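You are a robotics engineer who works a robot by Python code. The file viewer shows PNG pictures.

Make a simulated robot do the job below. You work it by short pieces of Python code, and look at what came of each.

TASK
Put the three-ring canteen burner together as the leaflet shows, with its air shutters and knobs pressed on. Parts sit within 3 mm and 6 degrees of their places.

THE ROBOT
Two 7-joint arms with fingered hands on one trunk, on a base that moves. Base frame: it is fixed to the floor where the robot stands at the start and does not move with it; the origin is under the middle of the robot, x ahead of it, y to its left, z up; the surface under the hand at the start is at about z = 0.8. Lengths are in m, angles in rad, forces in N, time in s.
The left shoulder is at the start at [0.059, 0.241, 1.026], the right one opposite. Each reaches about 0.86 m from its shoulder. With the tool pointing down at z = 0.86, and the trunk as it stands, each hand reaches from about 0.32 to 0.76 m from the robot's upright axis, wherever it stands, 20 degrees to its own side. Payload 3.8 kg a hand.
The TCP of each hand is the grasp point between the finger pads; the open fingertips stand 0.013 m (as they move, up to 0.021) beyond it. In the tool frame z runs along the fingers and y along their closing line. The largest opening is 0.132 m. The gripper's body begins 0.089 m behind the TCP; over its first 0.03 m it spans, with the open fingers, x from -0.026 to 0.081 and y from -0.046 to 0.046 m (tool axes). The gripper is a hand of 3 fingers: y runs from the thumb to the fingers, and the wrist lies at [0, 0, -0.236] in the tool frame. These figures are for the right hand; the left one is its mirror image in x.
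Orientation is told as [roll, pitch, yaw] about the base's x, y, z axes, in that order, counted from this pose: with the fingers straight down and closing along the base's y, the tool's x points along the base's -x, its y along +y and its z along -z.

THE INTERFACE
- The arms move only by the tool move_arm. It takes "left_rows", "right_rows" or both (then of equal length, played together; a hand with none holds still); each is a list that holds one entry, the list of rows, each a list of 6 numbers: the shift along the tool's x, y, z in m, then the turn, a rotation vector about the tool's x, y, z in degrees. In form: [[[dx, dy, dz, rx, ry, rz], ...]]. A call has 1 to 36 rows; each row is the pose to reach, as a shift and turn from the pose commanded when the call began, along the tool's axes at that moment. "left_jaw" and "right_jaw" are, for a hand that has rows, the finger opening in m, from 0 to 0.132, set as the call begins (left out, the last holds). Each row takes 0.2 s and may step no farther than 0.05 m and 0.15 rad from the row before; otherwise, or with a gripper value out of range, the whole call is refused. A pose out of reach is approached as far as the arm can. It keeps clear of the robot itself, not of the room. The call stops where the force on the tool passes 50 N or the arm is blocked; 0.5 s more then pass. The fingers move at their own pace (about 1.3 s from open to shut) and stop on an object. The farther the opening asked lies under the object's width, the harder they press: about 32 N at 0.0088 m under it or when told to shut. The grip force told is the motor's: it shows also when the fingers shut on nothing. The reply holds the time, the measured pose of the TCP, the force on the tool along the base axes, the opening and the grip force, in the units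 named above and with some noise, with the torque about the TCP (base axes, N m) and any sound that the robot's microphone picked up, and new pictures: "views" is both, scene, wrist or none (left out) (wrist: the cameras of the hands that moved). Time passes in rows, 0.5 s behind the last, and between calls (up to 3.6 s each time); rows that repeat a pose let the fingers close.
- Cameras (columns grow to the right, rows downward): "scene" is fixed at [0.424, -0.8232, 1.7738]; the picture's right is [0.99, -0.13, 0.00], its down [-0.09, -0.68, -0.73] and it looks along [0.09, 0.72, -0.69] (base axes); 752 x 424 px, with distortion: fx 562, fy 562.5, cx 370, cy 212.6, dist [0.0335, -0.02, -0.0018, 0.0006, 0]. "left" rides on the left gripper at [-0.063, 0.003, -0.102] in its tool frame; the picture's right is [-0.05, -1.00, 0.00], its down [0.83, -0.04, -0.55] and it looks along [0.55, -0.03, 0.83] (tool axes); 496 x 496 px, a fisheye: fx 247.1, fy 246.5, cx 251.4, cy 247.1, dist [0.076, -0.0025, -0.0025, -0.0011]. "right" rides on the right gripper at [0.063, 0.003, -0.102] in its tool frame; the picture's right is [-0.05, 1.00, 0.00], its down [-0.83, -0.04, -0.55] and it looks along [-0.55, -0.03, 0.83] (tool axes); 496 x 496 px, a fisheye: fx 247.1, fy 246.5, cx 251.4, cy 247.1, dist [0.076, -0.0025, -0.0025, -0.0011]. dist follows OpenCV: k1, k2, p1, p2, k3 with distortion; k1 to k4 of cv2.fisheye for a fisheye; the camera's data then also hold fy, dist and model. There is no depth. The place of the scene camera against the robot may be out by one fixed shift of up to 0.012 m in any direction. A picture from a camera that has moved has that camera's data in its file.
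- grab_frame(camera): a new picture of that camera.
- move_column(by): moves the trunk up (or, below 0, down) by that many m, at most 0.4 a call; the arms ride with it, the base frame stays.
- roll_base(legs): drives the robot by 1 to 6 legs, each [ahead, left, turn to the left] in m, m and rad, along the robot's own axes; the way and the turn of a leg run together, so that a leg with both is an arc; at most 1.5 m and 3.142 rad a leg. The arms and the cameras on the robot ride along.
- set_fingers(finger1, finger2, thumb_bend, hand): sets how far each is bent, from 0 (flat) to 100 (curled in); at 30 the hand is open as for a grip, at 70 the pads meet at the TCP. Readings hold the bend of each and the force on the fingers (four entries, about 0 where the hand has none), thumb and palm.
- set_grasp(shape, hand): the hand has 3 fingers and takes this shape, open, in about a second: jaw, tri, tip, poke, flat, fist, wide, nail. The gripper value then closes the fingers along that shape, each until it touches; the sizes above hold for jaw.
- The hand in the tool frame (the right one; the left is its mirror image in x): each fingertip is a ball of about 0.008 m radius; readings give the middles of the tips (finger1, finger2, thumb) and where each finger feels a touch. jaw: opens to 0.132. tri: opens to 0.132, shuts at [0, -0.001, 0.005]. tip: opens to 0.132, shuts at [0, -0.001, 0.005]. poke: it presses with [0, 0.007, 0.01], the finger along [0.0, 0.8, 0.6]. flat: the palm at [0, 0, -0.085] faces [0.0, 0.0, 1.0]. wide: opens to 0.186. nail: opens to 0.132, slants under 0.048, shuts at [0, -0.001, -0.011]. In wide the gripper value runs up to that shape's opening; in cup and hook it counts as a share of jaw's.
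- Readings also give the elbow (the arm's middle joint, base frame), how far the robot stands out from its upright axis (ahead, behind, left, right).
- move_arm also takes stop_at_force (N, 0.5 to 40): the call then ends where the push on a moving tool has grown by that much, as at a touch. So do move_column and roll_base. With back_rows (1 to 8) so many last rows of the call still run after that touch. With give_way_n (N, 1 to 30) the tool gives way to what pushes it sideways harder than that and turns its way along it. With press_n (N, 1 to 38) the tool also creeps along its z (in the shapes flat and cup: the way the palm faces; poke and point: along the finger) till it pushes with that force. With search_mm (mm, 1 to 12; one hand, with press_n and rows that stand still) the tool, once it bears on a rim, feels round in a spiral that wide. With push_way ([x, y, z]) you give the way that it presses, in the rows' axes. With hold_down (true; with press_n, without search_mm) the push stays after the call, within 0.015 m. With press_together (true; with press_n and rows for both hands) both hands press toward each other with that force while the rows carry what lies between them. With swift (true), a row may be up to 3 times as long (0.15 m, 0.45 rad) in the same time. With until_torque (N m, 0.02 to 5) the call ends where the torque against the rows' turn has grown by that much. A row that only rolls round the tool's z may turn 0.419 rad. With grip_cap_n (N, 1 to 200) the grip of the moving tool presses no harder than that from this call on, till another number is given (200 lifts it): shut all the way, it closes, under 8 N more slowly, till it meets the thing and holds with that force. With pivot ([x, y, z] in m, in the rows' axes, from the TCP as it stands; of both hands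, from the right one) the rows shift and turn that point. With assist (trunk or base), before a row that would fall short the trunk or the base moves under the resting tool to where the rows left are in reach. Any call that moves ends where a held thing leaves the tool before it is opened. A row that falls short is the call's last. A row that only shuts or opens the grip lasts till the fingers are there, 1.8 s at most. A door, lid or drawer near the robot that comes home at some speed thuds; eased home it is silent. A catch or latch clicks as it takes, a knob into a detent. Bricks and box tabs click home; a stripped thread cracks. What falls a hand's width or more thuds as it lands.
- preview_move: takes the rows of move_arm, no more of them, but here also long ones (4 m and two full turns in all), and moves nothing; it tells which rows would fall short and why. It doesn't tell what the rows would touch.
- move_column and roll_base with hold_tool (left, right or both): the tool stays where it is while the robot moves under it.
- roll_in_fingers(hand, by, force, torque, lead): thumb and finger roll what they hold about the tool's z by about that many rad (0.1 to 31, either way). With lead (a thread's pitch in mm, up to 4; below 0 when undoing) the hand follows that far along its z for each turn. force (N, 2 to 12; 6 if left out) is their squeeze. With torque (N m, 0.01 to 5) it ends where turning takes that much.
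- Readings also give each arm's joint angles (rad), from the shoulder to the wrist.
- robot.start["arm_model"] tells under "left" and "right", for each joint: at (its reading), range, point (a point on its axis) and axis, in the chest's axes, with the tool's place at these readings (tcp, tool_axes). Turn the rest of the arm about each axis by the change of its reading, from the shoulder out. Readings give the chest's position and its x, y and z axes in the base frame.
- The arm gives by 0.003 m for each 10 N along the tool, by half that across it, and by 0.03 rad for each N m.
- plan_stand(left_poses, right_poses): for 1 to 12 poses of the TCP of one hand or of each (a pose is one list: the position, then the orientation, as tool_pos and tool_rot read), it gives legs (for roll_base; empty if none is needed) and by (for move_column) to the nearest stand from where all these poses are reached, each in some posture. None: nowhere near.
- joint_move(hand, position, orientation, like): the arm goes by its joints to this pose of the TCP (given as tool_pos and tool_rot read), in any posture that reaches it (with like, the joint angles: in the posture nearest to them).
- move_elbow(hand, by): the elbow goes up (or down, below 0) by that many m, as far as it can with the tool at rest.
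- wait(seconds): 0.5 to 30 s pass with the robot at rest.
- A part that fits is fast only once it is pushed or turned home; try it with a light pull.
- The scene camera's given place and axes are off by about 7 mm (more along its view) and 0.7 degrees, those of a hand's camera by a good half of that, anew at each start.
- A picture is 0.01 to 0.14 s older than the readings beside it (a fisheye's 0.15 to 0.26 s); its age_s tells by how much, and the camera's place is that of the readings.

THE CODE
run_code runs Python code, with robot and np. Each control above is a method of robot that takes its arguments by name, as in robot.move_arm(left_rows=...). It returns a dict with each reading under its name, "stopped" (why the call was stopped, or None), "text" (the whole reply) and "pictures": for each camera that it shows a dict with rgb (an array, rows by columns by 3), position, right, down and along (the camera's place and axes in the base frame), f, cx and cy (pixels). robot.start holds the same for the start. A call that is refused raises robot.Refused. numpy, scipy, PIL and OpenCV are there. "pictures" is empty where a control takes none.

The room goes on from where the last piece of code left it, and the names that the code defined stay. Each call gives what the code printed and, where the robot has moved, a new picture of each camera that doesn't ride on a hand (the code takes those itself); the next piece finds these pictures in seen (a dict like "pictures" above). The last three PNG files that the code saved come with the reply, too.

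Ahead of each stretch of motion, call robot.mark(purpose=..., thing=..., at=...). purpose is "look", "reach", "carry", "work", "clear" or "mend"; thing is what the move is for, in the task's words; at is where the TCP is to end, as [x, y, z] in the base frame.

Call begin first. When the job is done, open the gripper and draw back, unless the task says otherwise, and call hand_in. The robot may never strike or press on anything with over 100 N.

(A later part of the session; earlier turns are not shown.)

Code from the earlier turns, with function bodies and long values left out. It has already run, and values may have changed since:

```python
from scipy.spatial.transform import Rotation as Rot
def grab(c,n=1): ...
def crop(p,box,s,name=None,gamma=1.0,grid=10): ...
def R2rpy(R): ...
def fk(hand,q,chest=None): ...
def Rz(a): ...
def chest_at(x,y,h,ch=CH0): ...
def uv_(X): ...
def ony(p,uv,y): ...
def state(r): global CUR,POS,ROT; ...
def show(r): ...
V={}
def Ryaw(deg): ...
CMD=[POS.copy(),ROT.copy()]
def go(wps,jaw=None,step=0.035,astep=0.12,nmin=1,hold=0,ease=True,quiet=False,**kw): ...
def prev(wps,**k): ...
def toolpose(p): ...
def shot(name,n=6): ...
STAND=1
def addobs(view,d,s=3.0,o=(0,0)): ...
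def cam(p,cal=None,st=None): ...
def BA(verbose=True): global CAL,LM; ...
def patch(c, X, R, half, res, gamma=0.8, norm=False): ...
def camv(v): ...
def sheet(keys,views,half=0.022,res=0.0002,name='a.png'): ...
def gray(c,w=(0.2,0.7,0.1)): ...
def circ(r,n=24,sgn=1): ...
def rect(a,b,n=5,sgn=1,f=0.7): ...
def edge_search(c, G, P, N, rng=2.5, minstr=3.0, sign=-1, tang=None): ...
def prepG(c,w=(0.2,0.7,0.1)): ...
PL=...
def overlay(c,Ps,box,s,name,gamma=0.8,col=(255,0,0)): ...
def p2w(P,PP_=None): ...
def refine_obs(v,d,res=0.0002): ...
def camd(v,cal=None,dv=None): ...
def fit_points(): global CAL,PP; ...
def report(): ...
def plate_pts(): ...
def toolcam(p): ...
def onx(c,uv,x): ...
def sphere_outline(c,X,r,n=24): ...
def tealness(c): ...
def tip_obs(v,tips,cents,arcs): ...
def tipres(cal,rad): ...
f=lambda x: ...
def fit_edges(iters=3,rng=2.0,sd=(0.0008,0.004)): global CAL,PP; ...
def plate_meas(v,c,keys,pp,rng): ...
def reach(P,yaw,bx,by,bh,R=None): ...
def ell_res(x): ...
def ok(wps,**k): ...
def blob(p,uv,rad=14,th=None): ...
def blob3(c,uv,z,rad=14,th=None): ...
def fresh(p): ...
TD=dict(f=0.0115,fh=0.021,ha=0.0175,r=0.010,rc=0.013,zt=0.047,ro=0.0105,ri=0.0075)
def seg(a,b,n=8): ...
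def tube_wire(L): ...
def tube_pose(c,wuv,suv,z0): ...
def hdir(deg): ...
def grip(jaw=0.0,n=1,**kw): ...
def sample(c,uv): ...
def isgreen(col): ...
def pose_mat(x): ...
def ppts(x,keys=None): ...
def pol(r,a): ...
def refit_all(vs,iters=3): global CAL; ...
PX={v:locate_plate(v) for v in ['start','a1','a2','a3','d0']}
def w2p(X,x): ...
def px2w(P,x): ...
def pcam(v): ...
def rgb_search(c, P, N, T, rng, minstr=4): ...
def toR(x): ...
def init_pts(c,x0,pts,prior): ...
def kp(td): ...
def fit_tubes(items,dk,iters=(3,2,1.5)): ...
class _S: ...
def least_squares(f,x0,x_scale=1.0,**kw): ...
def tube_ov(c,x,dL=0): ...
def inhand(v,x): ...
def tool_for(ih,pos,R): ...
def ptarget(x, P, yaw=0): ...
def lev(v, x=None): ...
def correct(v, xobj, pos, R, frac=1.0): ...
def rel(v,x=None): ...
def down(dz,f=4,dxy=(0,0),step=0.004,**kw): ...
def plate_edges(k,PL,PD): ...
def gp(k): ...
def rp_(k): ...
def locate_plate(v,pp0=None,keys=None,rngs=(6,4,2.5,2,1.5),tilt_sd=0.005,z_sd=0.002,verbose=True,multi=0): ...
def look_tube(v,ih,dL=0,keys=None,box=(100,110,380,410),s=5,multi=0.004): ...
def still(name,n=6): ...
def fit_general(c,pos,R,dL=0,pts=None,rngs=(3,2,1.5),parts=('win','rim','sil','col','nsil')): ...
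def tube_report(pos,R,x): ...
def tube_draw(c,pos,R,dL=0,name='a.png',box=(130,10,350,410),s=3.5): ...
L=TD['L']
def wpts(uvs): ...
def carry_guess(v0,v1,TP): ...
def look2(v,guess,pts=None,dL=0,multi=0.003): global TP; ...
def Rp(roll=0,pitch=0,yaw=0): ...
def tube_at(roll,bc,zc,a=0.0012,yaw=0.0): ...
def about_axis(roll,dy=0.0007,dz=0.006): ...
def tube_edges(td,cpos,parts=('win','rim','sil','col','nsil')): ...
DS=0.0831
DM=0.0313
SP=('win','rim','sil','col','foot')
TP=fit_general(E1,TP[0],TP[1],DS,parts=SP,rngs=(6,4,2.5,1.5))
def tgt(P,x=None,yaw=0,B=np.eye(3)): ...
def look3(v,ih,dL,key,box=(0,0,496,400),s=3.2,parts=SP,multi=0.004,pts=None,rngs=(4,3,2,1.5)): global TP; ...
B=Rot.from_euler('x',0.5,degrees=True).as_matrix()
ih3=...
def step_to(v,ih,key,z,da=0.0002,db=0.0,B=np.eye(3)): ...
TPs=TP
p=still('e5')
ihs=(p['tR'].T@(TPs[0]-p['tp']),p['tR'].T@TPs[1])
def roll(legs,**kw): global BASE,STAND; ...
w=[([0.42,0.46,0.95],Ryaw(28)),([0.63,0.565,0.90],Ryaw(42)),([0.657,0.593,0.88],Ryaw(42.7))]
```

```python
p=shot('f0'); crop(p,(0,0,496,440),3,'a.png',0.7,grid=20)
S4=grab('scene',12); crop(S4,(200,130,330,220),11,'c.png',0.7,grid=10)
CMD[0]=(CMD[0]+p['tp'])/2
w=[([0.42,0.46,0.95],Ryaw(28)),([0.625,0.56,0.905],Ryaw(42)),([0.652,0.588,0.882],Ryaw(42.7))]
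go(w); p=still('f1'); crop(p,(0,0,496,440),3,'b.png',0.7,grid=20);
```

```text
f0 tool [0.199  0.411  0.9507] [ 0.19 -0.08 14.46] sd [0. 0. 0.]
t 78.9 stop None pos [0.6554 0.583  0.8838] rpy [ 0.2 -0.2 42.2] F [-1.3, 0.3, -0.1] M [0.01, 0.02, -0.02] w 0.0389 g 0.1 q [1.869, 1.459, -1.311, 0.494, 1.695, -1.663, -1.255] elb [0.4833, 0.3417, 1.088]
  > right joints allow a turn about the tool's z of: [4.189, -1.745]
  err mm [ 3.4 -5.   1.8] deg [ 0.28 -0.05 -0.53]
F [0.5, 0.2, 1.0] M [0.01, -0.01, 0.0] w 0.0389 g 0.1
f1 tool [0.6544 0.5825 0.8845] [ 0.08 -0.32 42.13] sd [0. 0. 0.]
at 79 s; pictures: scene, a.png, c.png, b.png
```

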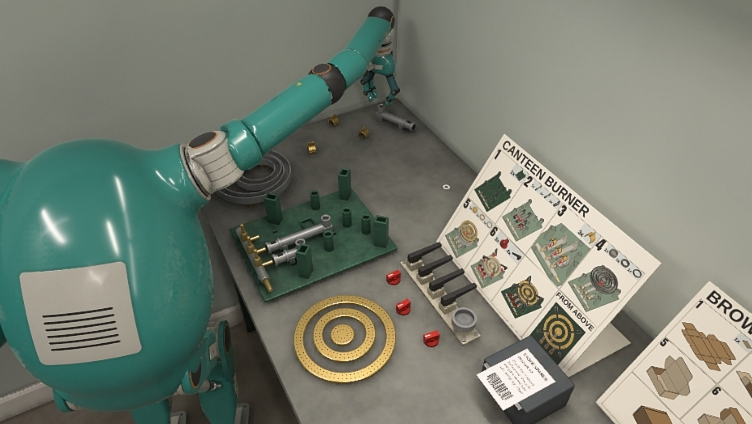

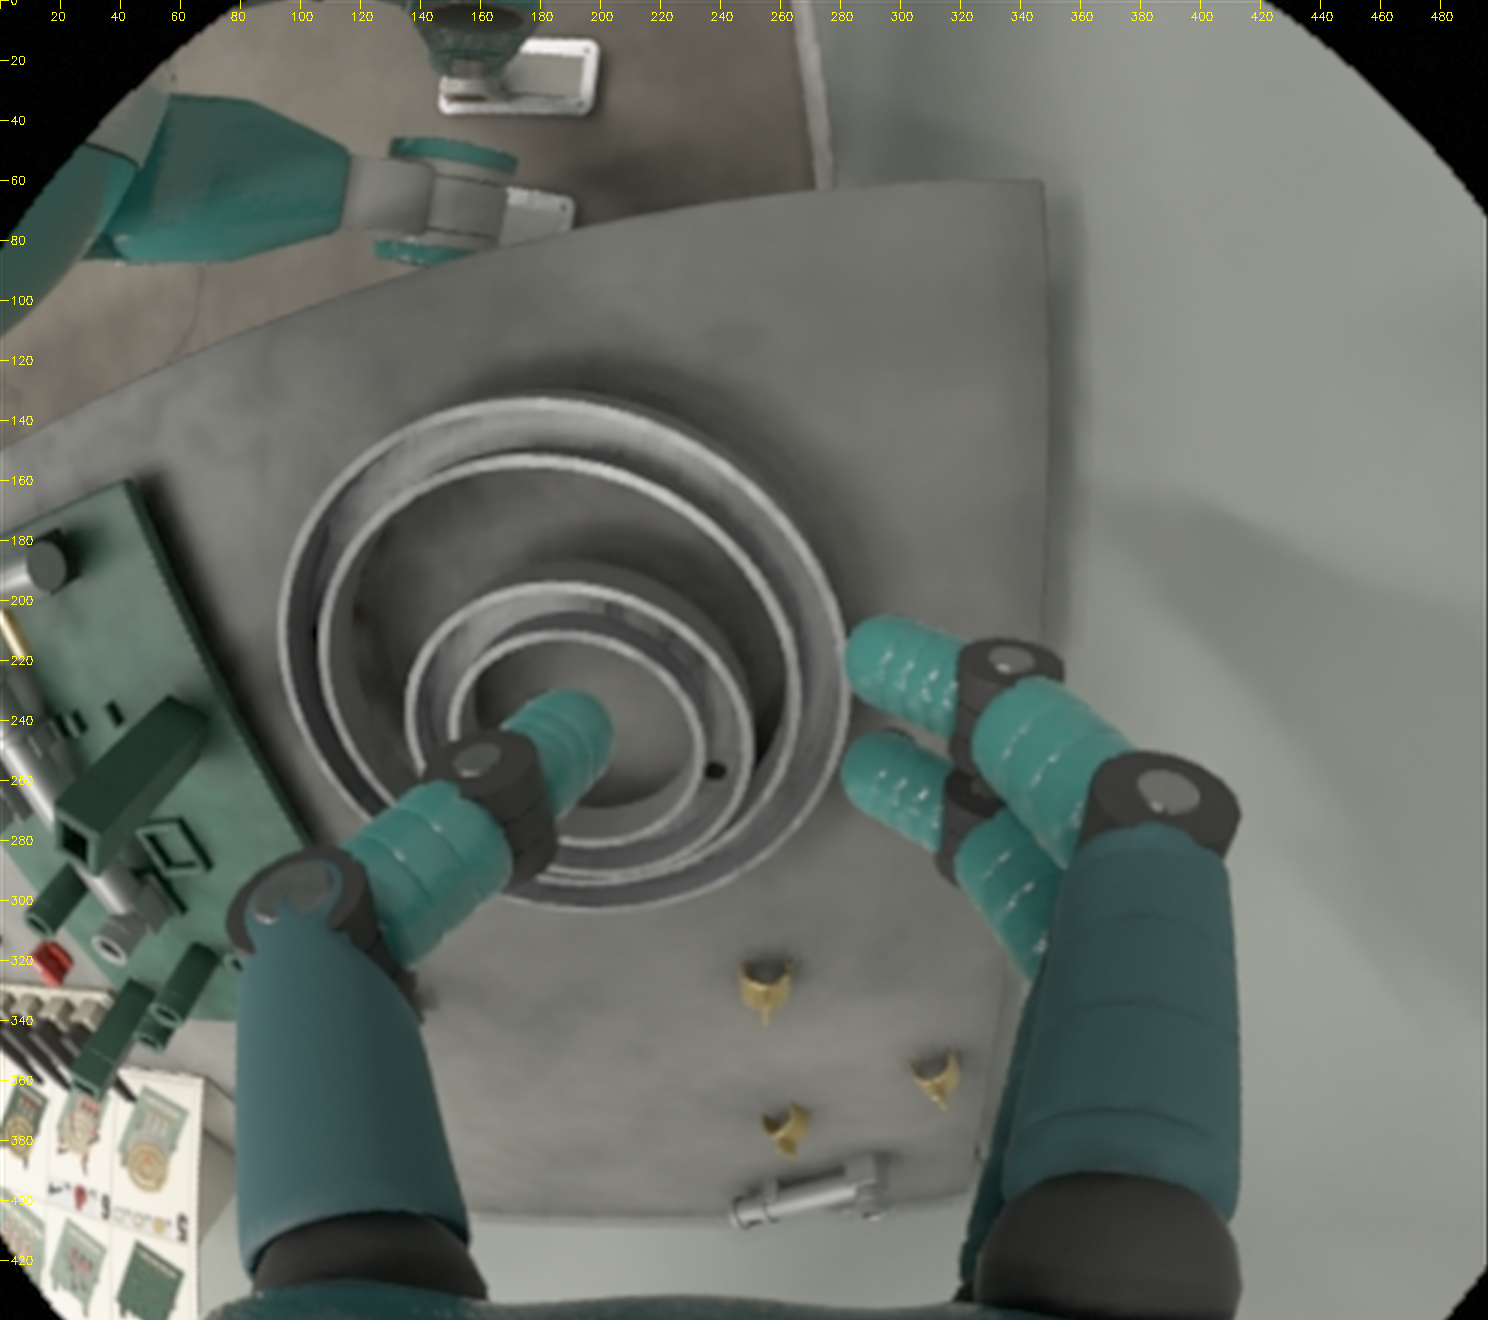

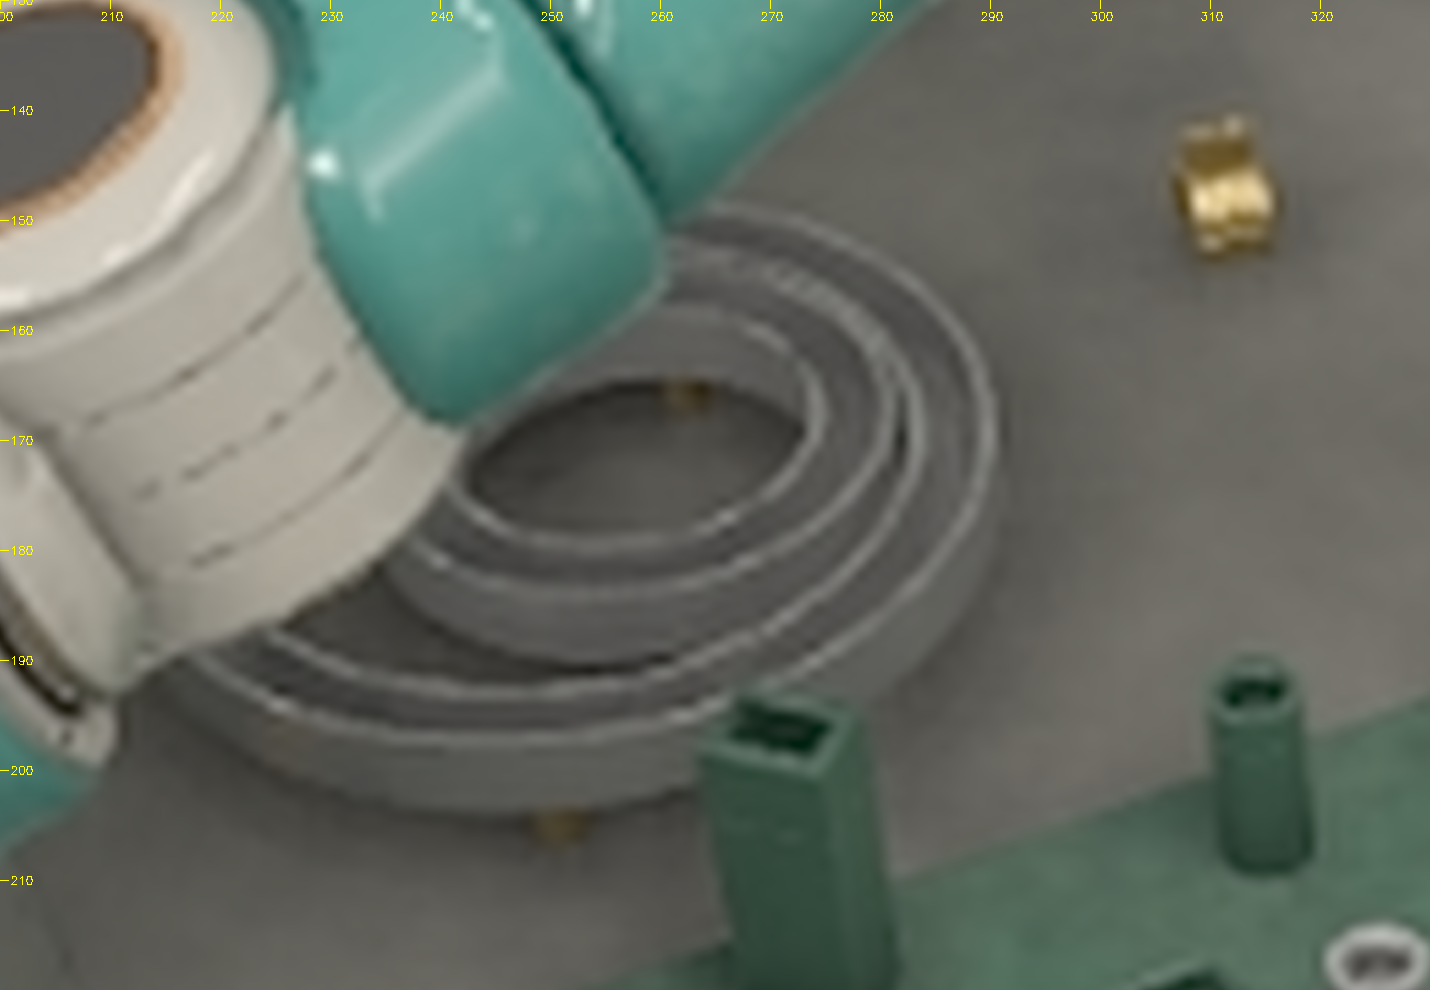

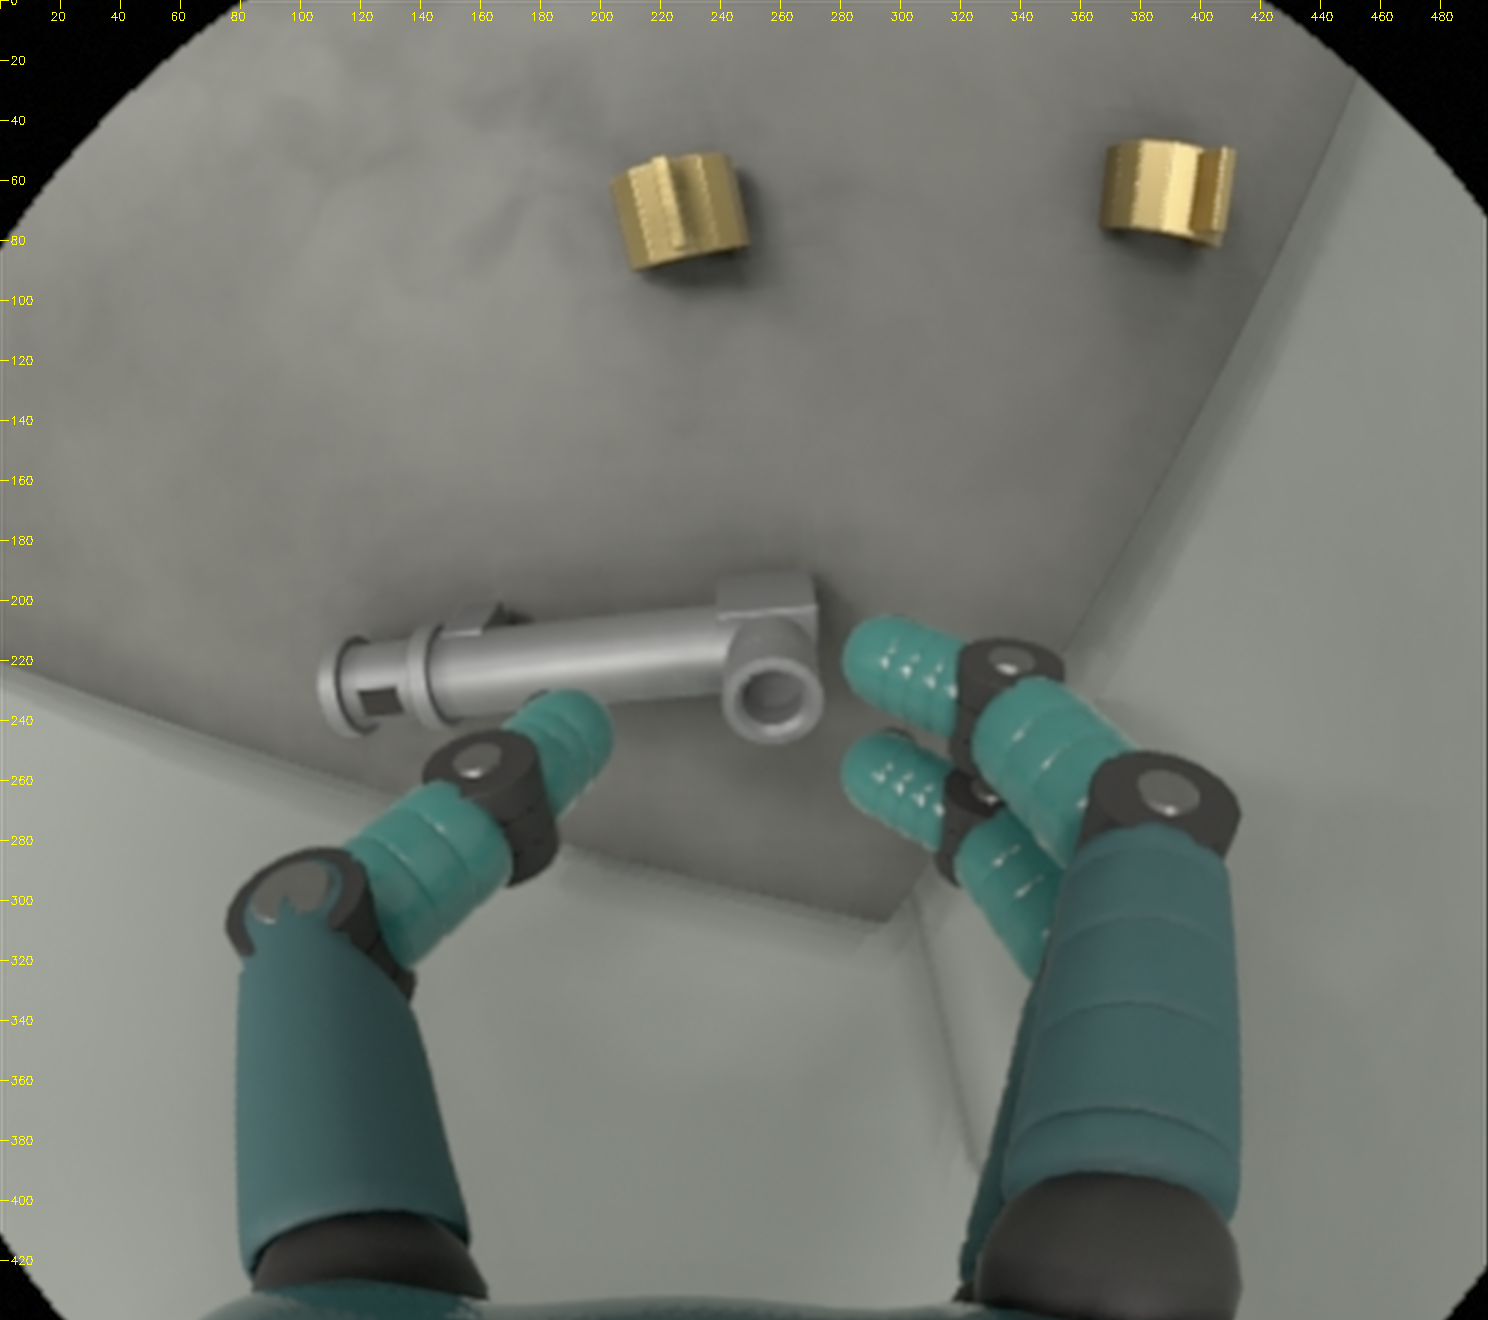

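```python
F1=camd('f1'); fresh(V['f1'])
TP=fit_general(F1,np.array([0.659,0.5955,0.803]),Rz(np.radians(132.7)),DM,pts=[((-L+DM,0,0.0275),(126.7,233.8)),((0,0,TD['zt']),(257.5,233)),((-0.012,0.012,0),(240,192.5))],parts=SP)
e=Rot.from_matrix(TP[1]).as_euler('ZYX',degrees=True); nk=TP[0]+TP[1]@[0,0,0.038]; print(TP[0].round(4),e.round(2),nk.round(4))
tube_draw(F1,*TP,DM,box=(100,175,285,260),s=8);
g=nk+[0,0,0.0045]-0.001*hdir(e[0]); w=[(g+[-0.001,-0.001,0.02],Ryaw(e[0]-90)),(g,Ryaw(e[0]-90))]
if ok(w) and abs(nk[2]-0.841)<0.004:
    go(w,jaw=0.038,step=0.015); p=shot('f2',2); print(((p['tp']-g)*1000).round(1))
```

```text
mad 0.19 112
[0.6602 0.5971 0.8034] [134.03   0.15  -0.34] [0.66   0.5971 0.8414]
PREVIEW: right hand would fall short: row 1, 2 (row 1: the arm is stretched; short by 0.009 m and 0.017 rad; no clear posture reaches the last pose from here; it does with the base 0.1 m ahead and 0.0 to the left; it does with the tool turned by [0.175, -0.192, 0.0] rad about the base axes; with assist the robot looks for a place from which the rows are in reach)
right fingertips at the last pose, as now bent (base frame): [[0.634, 0.609, 0.84], [0.652, 0.626, 0.84], [0.683, 0.576, 0.841]]
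at 79 s; pictures: scene, a.png
```

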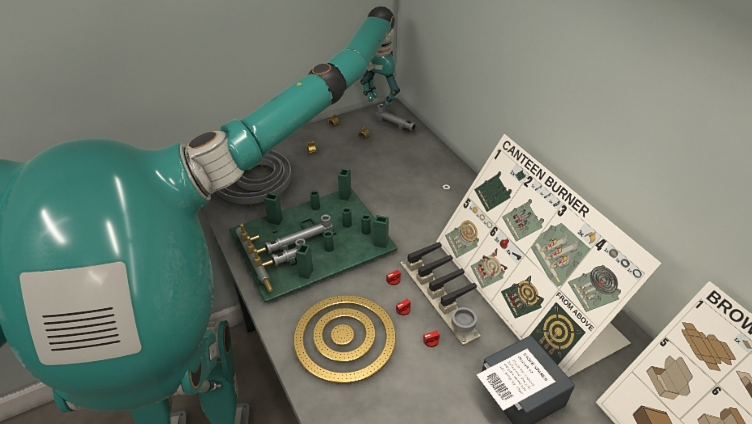

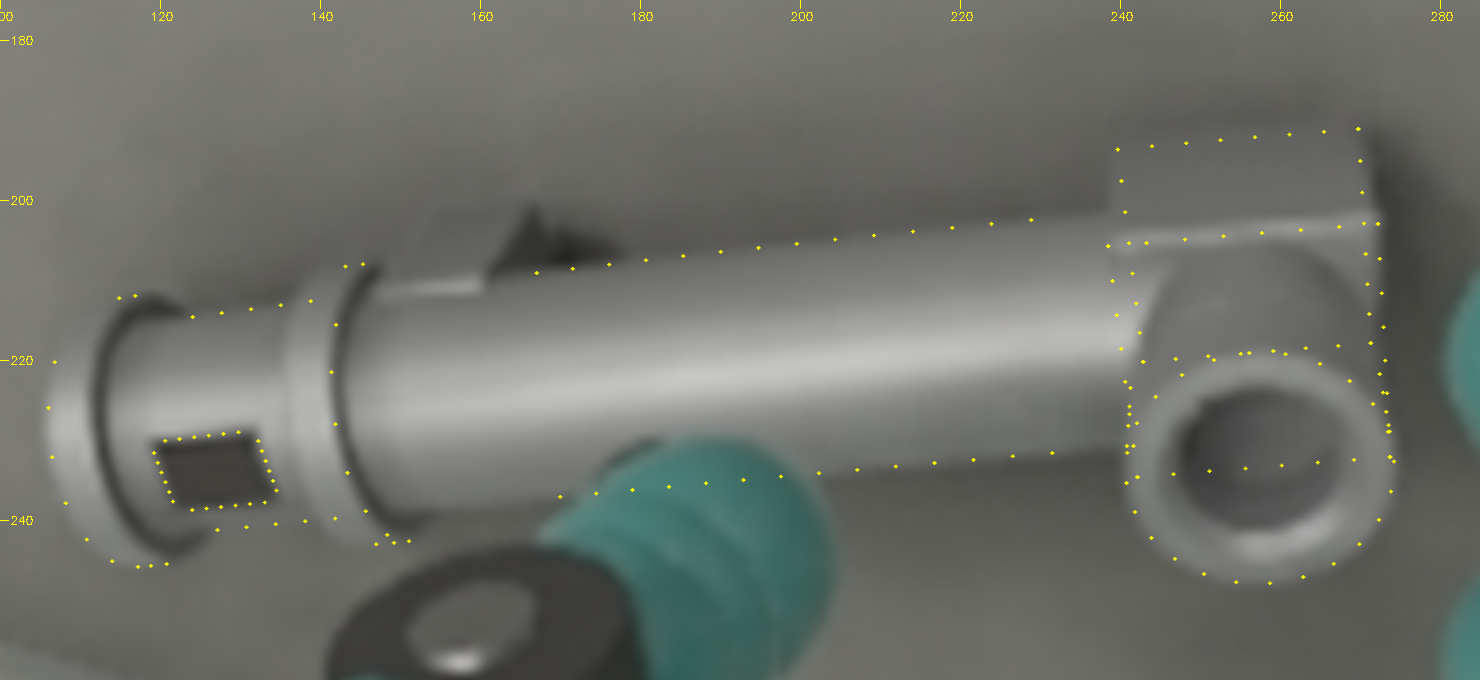

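```python
import inspect
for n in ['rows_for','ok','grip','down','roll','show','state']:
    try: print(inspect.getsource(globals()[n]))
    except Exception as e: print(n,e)
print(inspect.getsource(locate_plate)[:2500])
print(TD)
g=nk+[0,0,0.0045]-0.001*hdir(134)
sh=np.array([-0.006,0.0516,0])+Rz(np.radians(90.2))@[0.056,-0.241,0]
d=g-sh; d[2]=0; print(np.linalg.norm(d),np.degrees(np.arctan2(d[1],d[0])))
crop(V['f1'],(0,0,496,496),2,'a.png',0.7,grid=50);
```

```text
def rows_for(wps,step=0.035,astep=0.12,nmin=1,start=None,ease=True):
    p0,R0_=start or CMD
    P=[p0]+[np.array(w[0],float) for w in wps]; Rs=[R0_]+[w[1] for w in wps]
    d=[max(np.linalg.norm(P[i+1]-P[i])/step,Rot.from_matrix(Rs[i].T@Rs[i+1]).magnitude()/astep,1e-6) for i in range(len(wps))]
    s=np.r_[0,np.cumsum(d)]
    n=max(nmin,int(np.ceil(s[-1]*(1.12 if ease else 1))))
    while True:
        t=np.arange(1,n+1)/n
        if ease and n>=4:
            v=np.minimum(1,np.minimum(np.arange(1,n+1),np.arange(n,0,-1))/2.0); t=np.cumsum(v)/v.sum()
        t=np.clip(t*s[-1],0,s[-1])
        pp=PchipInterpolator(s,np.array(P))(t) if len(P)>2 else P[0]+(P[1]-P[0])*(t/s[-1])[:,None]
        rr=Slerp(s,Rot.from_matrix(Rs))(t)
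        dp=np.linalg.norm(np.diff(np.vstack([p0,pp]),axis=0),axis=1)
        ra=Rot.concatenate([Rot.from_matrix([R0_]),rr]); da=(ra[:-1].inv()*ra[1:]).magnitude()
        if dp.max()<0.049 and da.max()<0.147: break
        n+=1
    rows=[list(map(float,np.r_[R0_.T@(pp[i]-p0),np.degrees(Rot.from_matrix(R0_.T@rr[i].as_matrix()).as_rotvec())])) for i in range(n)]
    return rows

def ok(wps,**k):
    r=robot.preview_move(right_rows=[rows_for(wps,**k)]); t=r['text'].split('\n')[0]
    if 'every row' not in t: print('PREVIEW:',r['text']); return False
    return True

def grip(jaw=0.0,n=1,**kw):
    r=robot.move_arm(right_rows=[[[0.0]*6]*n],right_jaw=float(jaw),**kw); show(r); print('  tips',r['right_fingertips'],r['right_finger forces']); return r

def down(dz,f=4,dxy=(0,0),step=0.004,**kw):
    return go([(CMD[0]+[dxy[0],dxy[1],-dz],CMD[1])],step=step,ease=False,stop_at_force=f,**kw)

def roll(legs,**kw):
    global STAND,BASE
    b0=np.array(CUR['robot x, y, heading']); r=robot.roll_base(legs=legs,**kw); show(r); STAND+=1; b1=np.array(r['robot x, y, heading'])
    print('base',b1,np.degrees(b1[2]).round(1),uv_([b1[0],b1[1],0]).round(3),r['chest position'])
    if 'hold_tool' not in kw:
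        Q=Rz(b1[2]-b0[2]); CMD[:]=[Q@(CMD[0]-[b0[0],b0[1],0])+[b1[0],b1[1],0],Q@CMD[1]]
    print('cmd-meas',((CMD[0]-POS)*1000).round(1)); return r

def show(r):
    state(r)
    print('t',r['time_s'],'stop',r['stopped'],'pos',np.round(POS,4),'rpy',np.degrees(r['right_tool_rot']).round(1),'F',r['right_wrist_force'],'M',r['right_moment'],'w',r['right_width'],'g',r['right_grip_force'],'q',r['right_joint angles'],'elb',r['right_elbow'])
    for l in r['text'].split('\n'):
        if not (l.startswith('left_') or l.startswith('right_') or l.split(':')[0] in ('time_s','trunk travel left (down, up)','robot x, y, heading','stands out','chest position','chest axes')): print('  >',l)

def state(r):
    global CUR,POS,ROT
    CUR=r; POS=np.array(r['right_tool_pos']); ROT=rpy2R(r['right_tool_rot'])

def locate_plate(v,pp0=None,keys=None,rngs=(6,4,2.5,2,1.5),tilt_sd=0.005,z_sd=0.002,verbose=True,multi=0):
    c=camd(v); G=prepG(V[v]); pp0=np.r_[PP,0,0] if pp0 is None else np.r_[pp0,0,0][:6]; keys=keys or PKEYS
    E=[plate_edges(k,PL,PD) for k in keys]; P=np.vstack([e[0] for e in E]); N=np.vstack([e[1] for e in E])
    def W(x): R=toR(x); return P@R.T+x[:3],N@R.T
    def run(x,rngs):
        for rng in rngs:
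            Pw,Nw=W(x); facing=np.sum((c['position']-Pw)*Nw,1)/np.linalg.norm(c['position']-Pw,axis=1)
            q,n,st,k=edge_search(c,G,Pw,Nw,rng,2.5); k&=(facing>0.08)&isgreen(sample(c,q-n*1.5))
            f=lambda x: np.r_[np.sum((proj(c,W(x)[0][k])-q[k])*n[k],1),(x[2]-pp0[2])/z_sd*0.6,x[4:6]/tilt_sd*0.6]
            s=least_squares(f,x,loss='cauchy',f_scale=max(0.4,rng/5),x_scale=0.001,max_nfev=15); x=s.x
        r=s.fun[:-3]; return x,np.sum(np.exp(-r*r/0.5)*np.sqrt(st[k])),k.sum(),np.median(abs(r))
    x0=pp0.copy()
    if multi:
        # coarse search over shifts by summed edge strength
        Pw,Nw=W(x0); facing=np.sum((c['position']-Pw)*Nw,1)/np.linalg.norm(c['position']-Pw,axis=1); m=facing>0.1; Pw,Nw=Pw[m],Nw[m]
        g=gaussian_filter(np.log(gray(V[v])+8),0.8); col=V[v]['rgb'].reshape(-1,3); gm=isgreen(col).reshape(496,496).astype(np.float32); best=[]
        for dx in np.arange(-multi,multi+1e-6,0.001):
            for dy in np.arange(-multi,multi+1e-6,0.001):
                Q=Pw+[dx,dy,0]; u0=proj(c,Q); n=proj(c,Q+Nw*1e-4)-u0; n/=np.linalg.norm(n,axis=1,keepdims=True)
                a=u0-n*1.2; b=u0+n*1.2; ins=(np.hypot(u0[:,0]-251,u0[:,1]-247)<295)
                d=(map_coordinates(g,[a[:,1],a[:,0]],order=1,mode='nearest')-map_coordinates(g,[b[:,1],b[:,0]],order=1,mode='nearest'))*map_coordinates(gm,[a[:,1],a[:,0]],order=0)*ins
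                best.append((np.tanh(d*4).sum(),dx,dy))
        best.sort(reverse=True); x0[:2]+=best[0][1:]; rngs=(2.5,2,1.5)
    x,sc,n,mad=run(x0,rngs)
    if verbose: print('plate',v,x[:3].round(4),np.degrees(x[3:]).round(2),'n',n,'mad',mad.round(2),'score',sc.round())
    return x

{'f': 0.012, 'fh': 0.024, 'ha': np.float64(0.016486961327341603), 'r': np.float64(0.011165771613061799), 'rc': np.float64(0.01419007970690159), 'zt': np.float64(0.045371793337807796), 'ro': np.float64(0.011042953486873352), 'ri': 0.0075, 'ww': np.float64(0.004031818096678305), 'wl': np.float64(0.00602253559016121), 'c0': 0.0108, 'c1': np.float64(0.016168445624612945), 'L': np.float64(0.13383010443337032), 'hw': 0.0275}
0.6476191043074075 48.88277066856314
at 79 s; pictures: a.png
```

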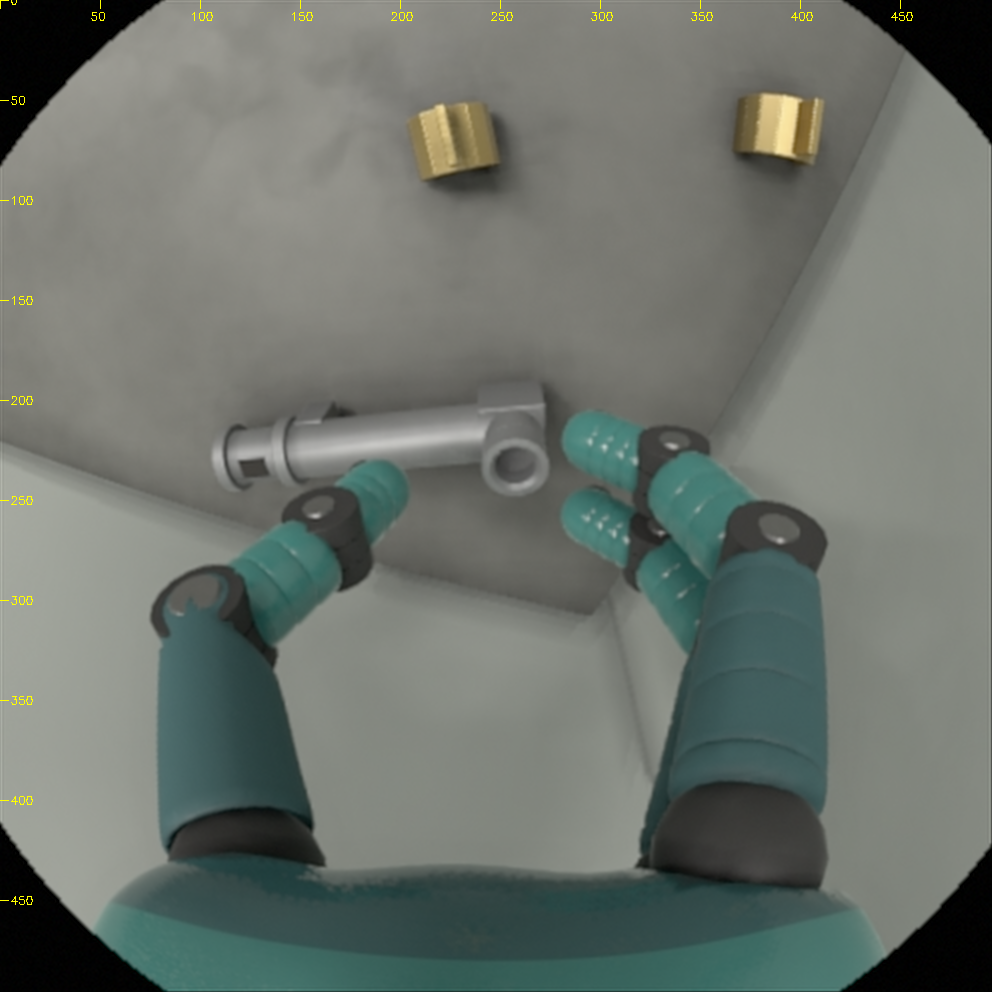

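```python
def lean(R,head,deg):
    # tilt the wrist toward heading `head` by deg
    return Rot.from_rotvec(np.radians(deg)*hdir(head+90)).as_matrix()@R
for th in (3,4,5):
    Rg=lean(Ryaw(44),224,th)
    wps=[(g+[0,0,0.02],Rg),(g,Rg)]
    if ok(wps,step=0.015): print('ok',th); break
print(-Rg[:,2])
th+=0.7; Rg=lean(Ryaw(44),224,th); wps=[(g+[0,0,0.018],Rg),(g,Rg)]
if ok(wps,step=0.015):
    robot.mark(purpose='reach',thing='medium mixing tube',at=list(map(float,g)))
    go(wps,step=0.015)
    p=shot('f2'); c=camd('f2'); tube_draw(c,*TP,DM,box=(60,60,400,340),s=3)
```

```text
ok 3
[-0.03764734 -0.03635561  0.99862953]
t 80.6 stop None pos [0.662  0.5969 0.8464] rpy [ 0.2 -3.6 44.1] F [-0.2, 0.1, 0.0] M [0.04, -0.02, -0.02] w 0.0387 g 0.1 q [1.763, 1.457, -1.279, 0.548, 1.716, -1.532, -1.253] elb [0.4883, 0.3401, 1.0696]
  > right joints allow a turn about the tool's z of: [4.189, -1.745]
  err mm [1.3 0.6 0.5] deg [0.06 0.27 0.13]
f2 tool [0.6608 0.598  0.8454] [ 0.17 -3.49 44.1 ] sd [0. 0. 0.]
at 81 s; pictures: scene, a.png
```

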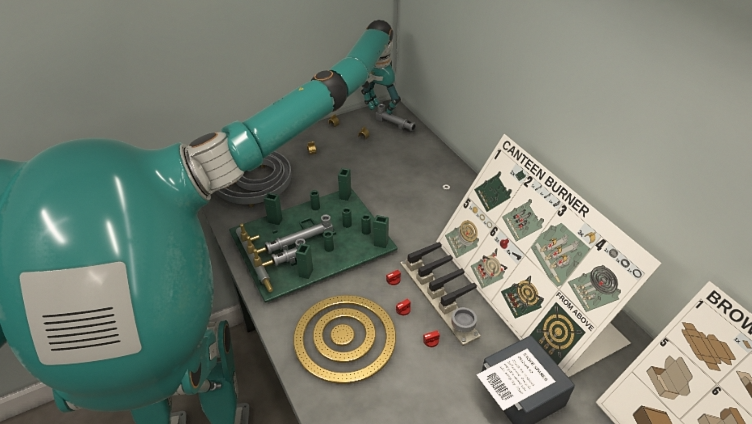

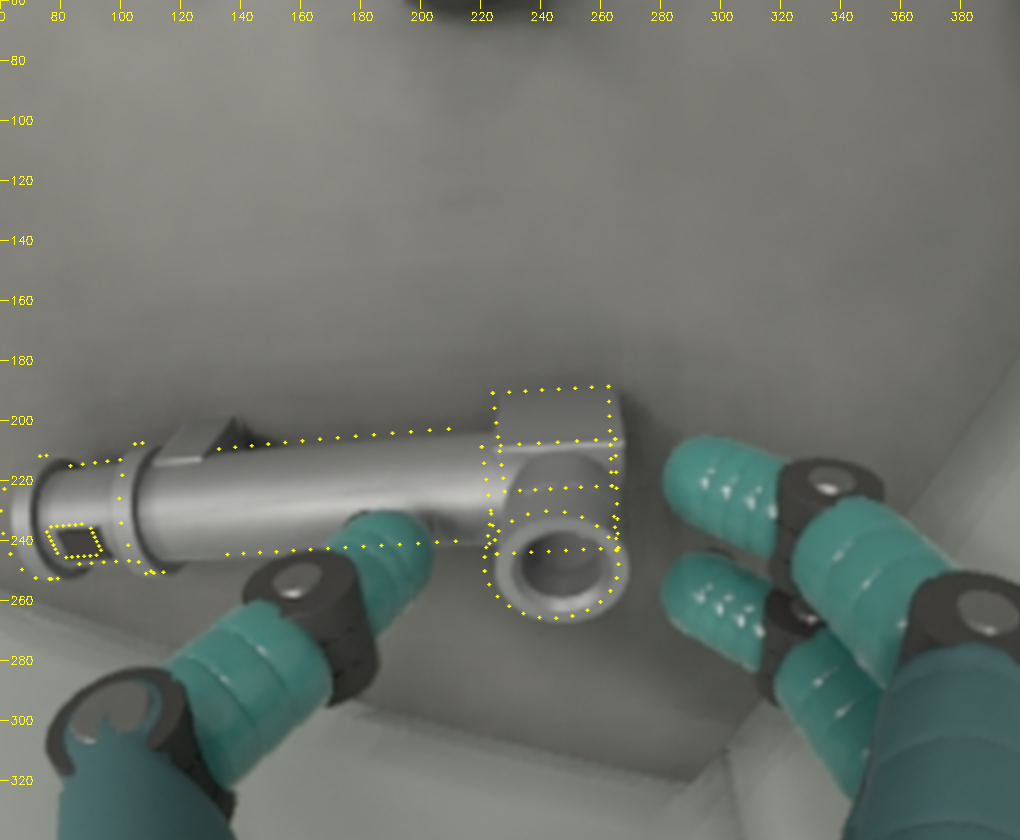

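```python
r=grip(0.0)
p=still('f3'); c=camd('f3')
TP3=fit_general(c,*TP,DM,rngs=(5,4,3,2,1.5)); tube_draw(c,*TP3,DM,box=(40,100,380,340),s=3.2)
print(TP3[0],Rot.from_matrix(TP3[1]).as_euler('ZYX',degrees=True))
```

```text
t 82.1 stop None pos [0.6628 0.5979 0.8458] rpy [ 0.3 -3.6 44.2] F [-0.7, -0.1, 0.5] M [0.01, 0.01, 0.04] w 0.0129 g 21.8 q [1.763, 1.456, -1.279, 0.546, 1.716, -1.532, -1.253] elb [0.489, 0.3376, 1.0709]
  > right joints allow a turn about the tool's z of: [4.189, -1.745]
  tips [[0.0122, 0.0145, 0.0048], [-0.0118, 0.0141, 0.0047], [0.0002, -0.0153, 0.0044]] [9.7, 10.1, 0.0, 0.0, 17.7, 0.0]
F [0.0, 0.7, 0.1] M [0.01, 0.02, -0.03] w 0.0128 g 22.7
f3 tool [0.6609 0.5982 0.8449] [ 0.22 -3.46 44.09] sd [0. 0. 0.]
mad 0.19 100
[0.66113947 0.60043065 0.80233934] [133.71132546   0.27224704  -0.97385195]
at 83 s; pictures: scene, a.png
```

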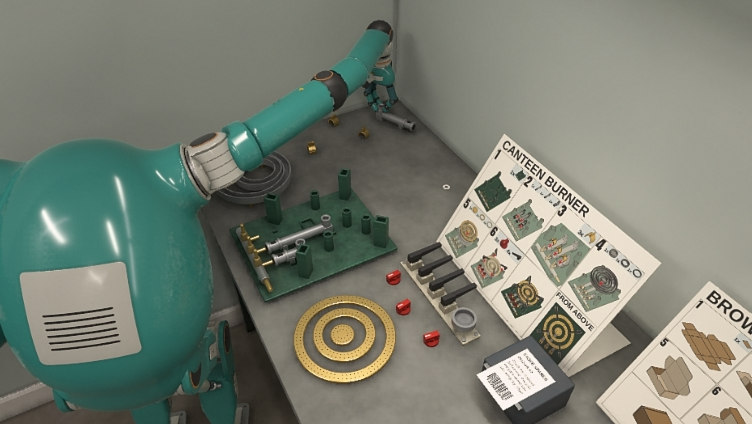

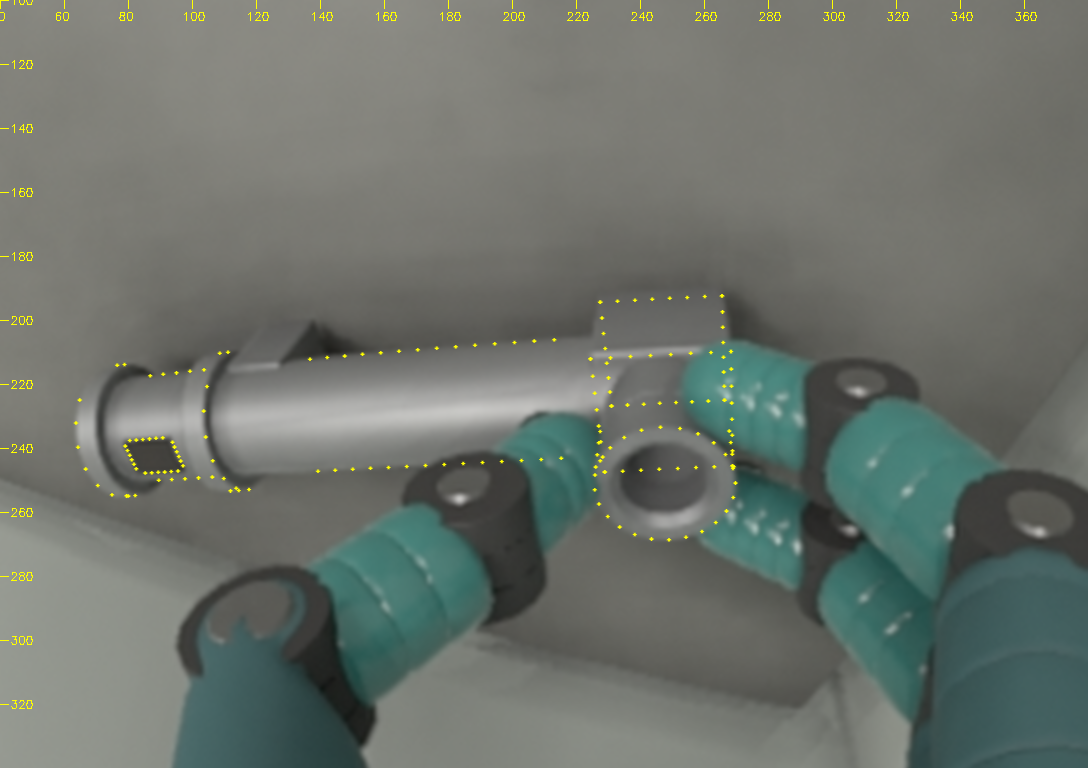

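```python
print(robot.start.get('stands out'), robot.start['text'][:1500] if 'text' in robot.start else '')
SH={'1':(0.5145,0.598,30),'2':(0.596,0.5185,52),'3':(0.4395,0.472,13)}
PLC={k:p2w([-0.134,b,0.04]) for k,b in (('L',0.044),('M',0),('R',-0.044))}
print(PLC)
sock=p2w([*PL['sL'],0.045])
import time
t0=time.time()
for (bx,by,bh) in [(-0.146,0.053,110),(-0.168,0.023,100),(-0.16,0.04,105),(-0.186,0.024,90),(-0.12,0.0,120),(-0.13,0.04,115)]:
    out=[]
    for k,(x,y,hd) in SH.items():
        q,e,er=reach([x,y,0.832],hd,bx,by,bh); out.append(f'{k}:{e*1000:.0f}')
    for k,P in PLC.items():
        for yw in (19.5,-160.5):
            q,e,er=reach(P,yw,bx,by,bh); out.append(f'{k}{yw:.0f}:{e*1000:.0f}/{np.degrees(er):.0f}')
    q,e,er=reach(sock,-70.5,bx,by,bh); out.append(f's:{e*1000:.0f}')
    print((bx,by,bh),uv_([bx,by,0]).round(3),out)
    q,e,er=reach(PLC['M'],19.5,bx,by,bh); print('   ',q.round(2),np.round(fk('right',q,chest_at(bx,by,np.radians(bh)))[2][3],3))
print(time.time()-t0)
```

```text
[0.446, 0.305, 0.317, 0.382] time_s: 0.0
left_tool_pos: [0.1366, 0.2614, 0.5323]
left_tool_rot: [0.566, 0.043, -1.621]
left_wrist_force: [-0.1, 0.3, -0.7]
left_moment: [0.01, 0.0, -0.01]
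left_width: 0.1319
left_grip_force: 0.2
left_shape: jaw
left_bend: [30.0, 30.0, 30.0]
left_finger forces: [0.1, 0.0, 0.0, 0.0, 0.0, 0.0]
left_fingertips: [[-0.0123, 0.0733, 0.0045], [0.0123, 0.0741, 0.0048], [0.0007, -0.0745, 0.0038]]
left_joint angles: [-0.728, 0.154, -0.171, 2.335, -0.007, -0.51, 0.024]
left_elbow: [-0.239, 0.2672, 0.9]
right_tool_pos: [0.2983, -0.0612, 1.1005]
right_tool_rot: [0.001, -0.003, 0.0]
right_wrist_force: [-0.2, 0.2, -0.6]
right_moment: [0.02, 0.02, 0.03]
right_width: 0.1317
right_grip_force: 0.0
right_shape: jaw
right_bend: [30.0, 30.0, 30.0]
right_finger forces: [0.0, 0.0, 0.0, 0.0, 0.1, 0.0]
right_fingertips: [[0.0114, 0.0734, 0.0054], [-0.012, 0.074, 0.005], [-0.0002, -0.0753, 0.0039]]
right_joint angles: [2.484, 0.873, -0.78, 1.95, 2.323, -2.011, 0.365]
right_elbow: [0.3679, -0.3107, 1.1909]
trunk travel left (down, up): [-0.325, 0.157]
robot x, y, heading: [0.0003, 0.0003, 0.001]
stands out: [0.446, 0.305, 0.317, 0.382]
chest position: [0.0509, -0.0001, 1.0249]
chest axes: [[0.8578, 0.0, -0.514], [0.0, 1.0, 0.0], [0.514, 0.0, 0.8578]]
{'L': array([0.30749575, 0.12236915, 0.8542    ]), 'M': array([0.32214705, 0.08088013, 0.8542    ]), 'R': array([0.33679836, 0.0393911 , 0.8542    ])}
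(-0.146, 0.053, 110) [-0.118  0.101  0.   ] ['1:0', '2:2', '3:0', 'L20:0/0', 'L-160:6/4', 'M20:0/0', 'M-160:9/5', 'R20:0/0', 'R-160:25/9', 's:0']
    [ 0.1   2.29 -2.57  2.33  1.1   1.14 -0.26] [0.273 0.354 1.201]
(-0.168, 0.023, 100) [-0.149  0.08   0.   ] ['1:8', '2:14', '3:0', 'L20:85/23', 'L-160:98/30', 'M20:0/0', 'M-160:11/6', 'R20:0/0', 'R-160:6/4', 's:9']
    [-0.48  2.57 -1.86  2.42  1.17  1.21 -0.1 ] [0.228 0.348 1.186]
(-0.16, 0.04, 105) [-0.136  0.094  0.   ] ['1:0', '2:8', '3:0', 'L20:0/0', 'L-160:9/5', 'M20:0/0', 'M-160:6/4', 'R20:0/0', 'R-160:5/3', 's:0']
    [ 0.14  2.57 -2.35  2.36  0.94  0.92 -0.02] [0.221 0.309 1.256]
(-0.186, 0.024, 90) [-0.166  0.088  0.   ] ['1:19', '2:23', '3:0', 'L20:64/22', 'L-160:64/22', 'M20:76/22', 'M-160:76/22', 'R20:72/22', 'R-160:21/8', 's:41']
    [ 0.72  2.57 -1.73  2.    2.86 -0.88 -1.61] [0.27  0.107 1.255]
(-0.12, 0.0, 120) [-0.112  0.042  0.   ] ['1:0', '2:11', '3:0', 'L20:0/0', 'L-160:2/2', 'M20:0/0', 'M-160:17/7', 'R20:0/0', 'R-160:31/12', 's:0']
    [-0.06  2.07 -2.57  2.36  1.21  1.34 -0.29] [0.281 0.372 1.148]
(-0.13, 0.04, 115) [-0.108  0.083  0.   ] ['1:0', '2:3', '3:0', 'L20:0/0', 'L-160:5/4', 'M20:0/0', 'M-160:19/7', 'R20:0/0', 'R-160:33/13', 's:0']
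    [-0.06  2.06 -2.57  2.34  1.21  1.35 -0.37] [0.304 0.374 1.146]
29.821375846862793
at 83 s; pictures: none, as the robot has not moved
```

```python
p=V['f3']; IH=(p['tR'].T@(TP3[0]-p['tp']),p['tR'].T@TP3[1])
pos_t,R_t=tool_for(IH,*tgt([*PL['sL'],0.045]))
print(pos_t,np.degrees(R2rpy(R_t)))
Rq=Rz(np.radians(25))@R_t
Q=np.array([0.475,0.285,0.975])
wps=[(CMD[0]+[-0.004,-0.004,0.025],CMD[1]),(CMD[0]+[-0.04,-0.05,0.085],Rz(np.radians(-8))@CMD[1]),(Q,Rq)]
if ok(wps):
    robot.mark(purpose='carry',thing='medium mixing tube',at=list(map(float,pos_t-[0,0,0.041])))
    go(wps)
    b=np.array(CUR['robot x, y, heading']); 
    def leg_to(x,y,hdeg):
        b=np.array(CUR['robot x, y, heading']); dh=np.radians(hdeg)-b[2]; d=(Rz(-b[2])@[x-b[0],y-b[1],0])[:2]
        # arc: displacement = V(dh)@leg
        s,c_=np.sin(dh)/dh,(1-np.cos(dh))/dh
        l=np.linalg.solve([[s,-c_],[c_,s]],d); return [float(l[0]),float(l[1]),float(dh)]
    print(leg_to(-0.003,0.042,36))
    p=shot('f4'); crop(p,(0,0,496,496),2,'a.png',0.7,grid=50)
```

```text
[0.40240706 0.15696293 0.90175206] [  0.49699476  -2.48632999 -70.18849613]
t 86.4 stop None pos [0.4783 0.2854 0.9761] rpy [  0.4  -2.9 -45. ] F [0.3, -0.2, -1.4] M [0.04, 0.01, 0.0] w 0.012 g 21.8 q [2.019, 2.562, -1.206, 2.232, 2.032, -1.796, 0.988] elb [0.5037, 0.0038, 1.1435]
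  > right joints allow a turn about the tool's z of: [1.92, -4.014]
  err mm [3.3 0.4 1.1] deg [-0.38 -0.24  0.21]
[-0.007431531004287742, -0.00738095123125763, -0.9456814692820414]
f4 tool [0.4761 0.2862 0.9742] [  0.38  -2.8  -44.99] sd [0. 0. 0.]
at 86 s; pictures: scene, a.png
```

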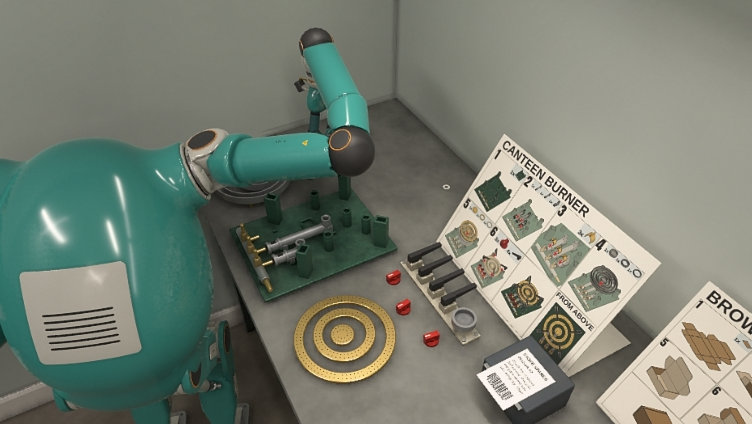

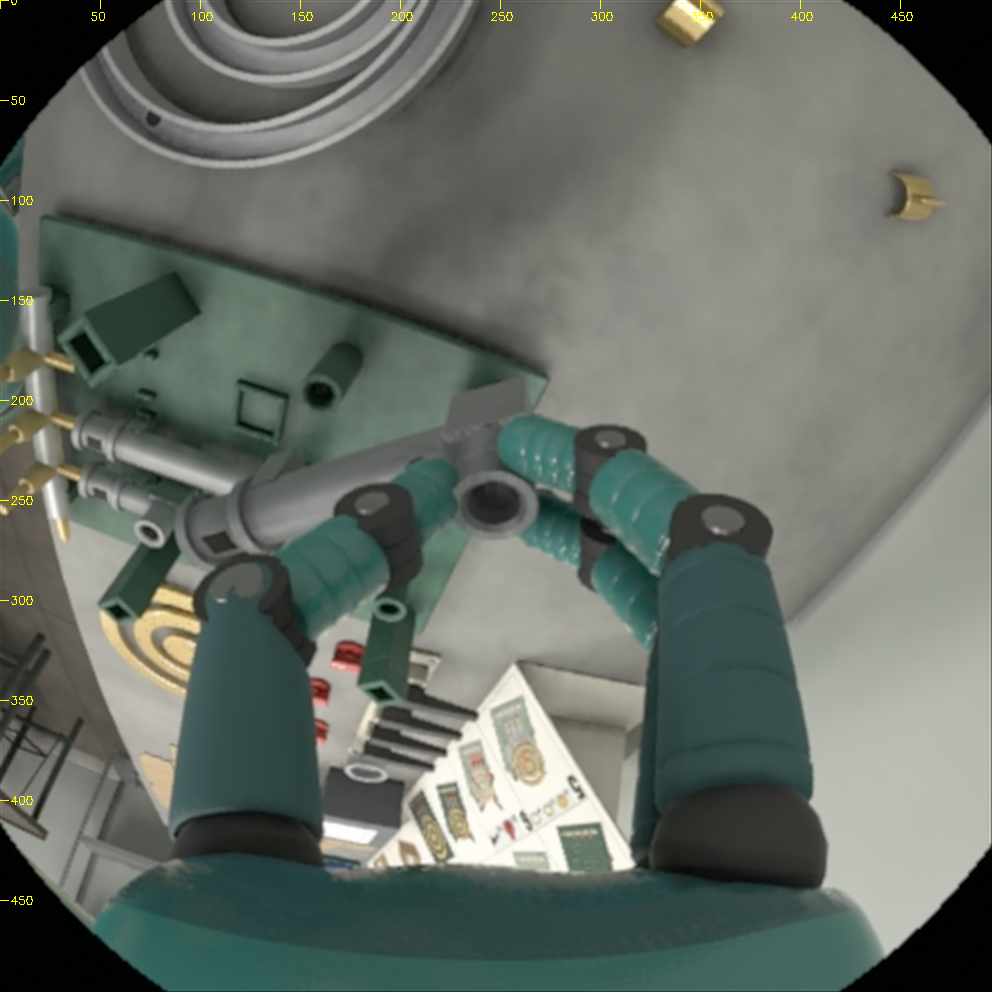

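```python
r=roll([leg_to(-0.003,0.042,36)],hold_tool='right')
p=shot('f5'); fresh(p); crop(p,(60,150,330,320),4,'a.png',0.7,grid=10)
```

```text
t 94.8 stop None pos [0.4775 0.2873 0.9754] rpy [  0.5  -2.6 -44.9] F [0.2, -0.3, -1.3] M [0.06, -0.07, -0.01] w 0.012 g 21.7 q [2.18, 0.871, -1.124, 1.524, 1.737, -1.874, 1.019] elb [0.5103, 0.008, 1.1266]
base [-0.0028  0.0423  0.624 ] 35.8 [0.012 0.041 0.   ] [0.0345, 0.068, 1.0456]
cmd-meas [-2.5 -2.3 -0.4]
f5 tool [0.4765 0.2874 0.9761] [  0.52  -2.57 -44.93] sd [0. 0. 0.]
at 95 s; pictures: scene, a.png
```

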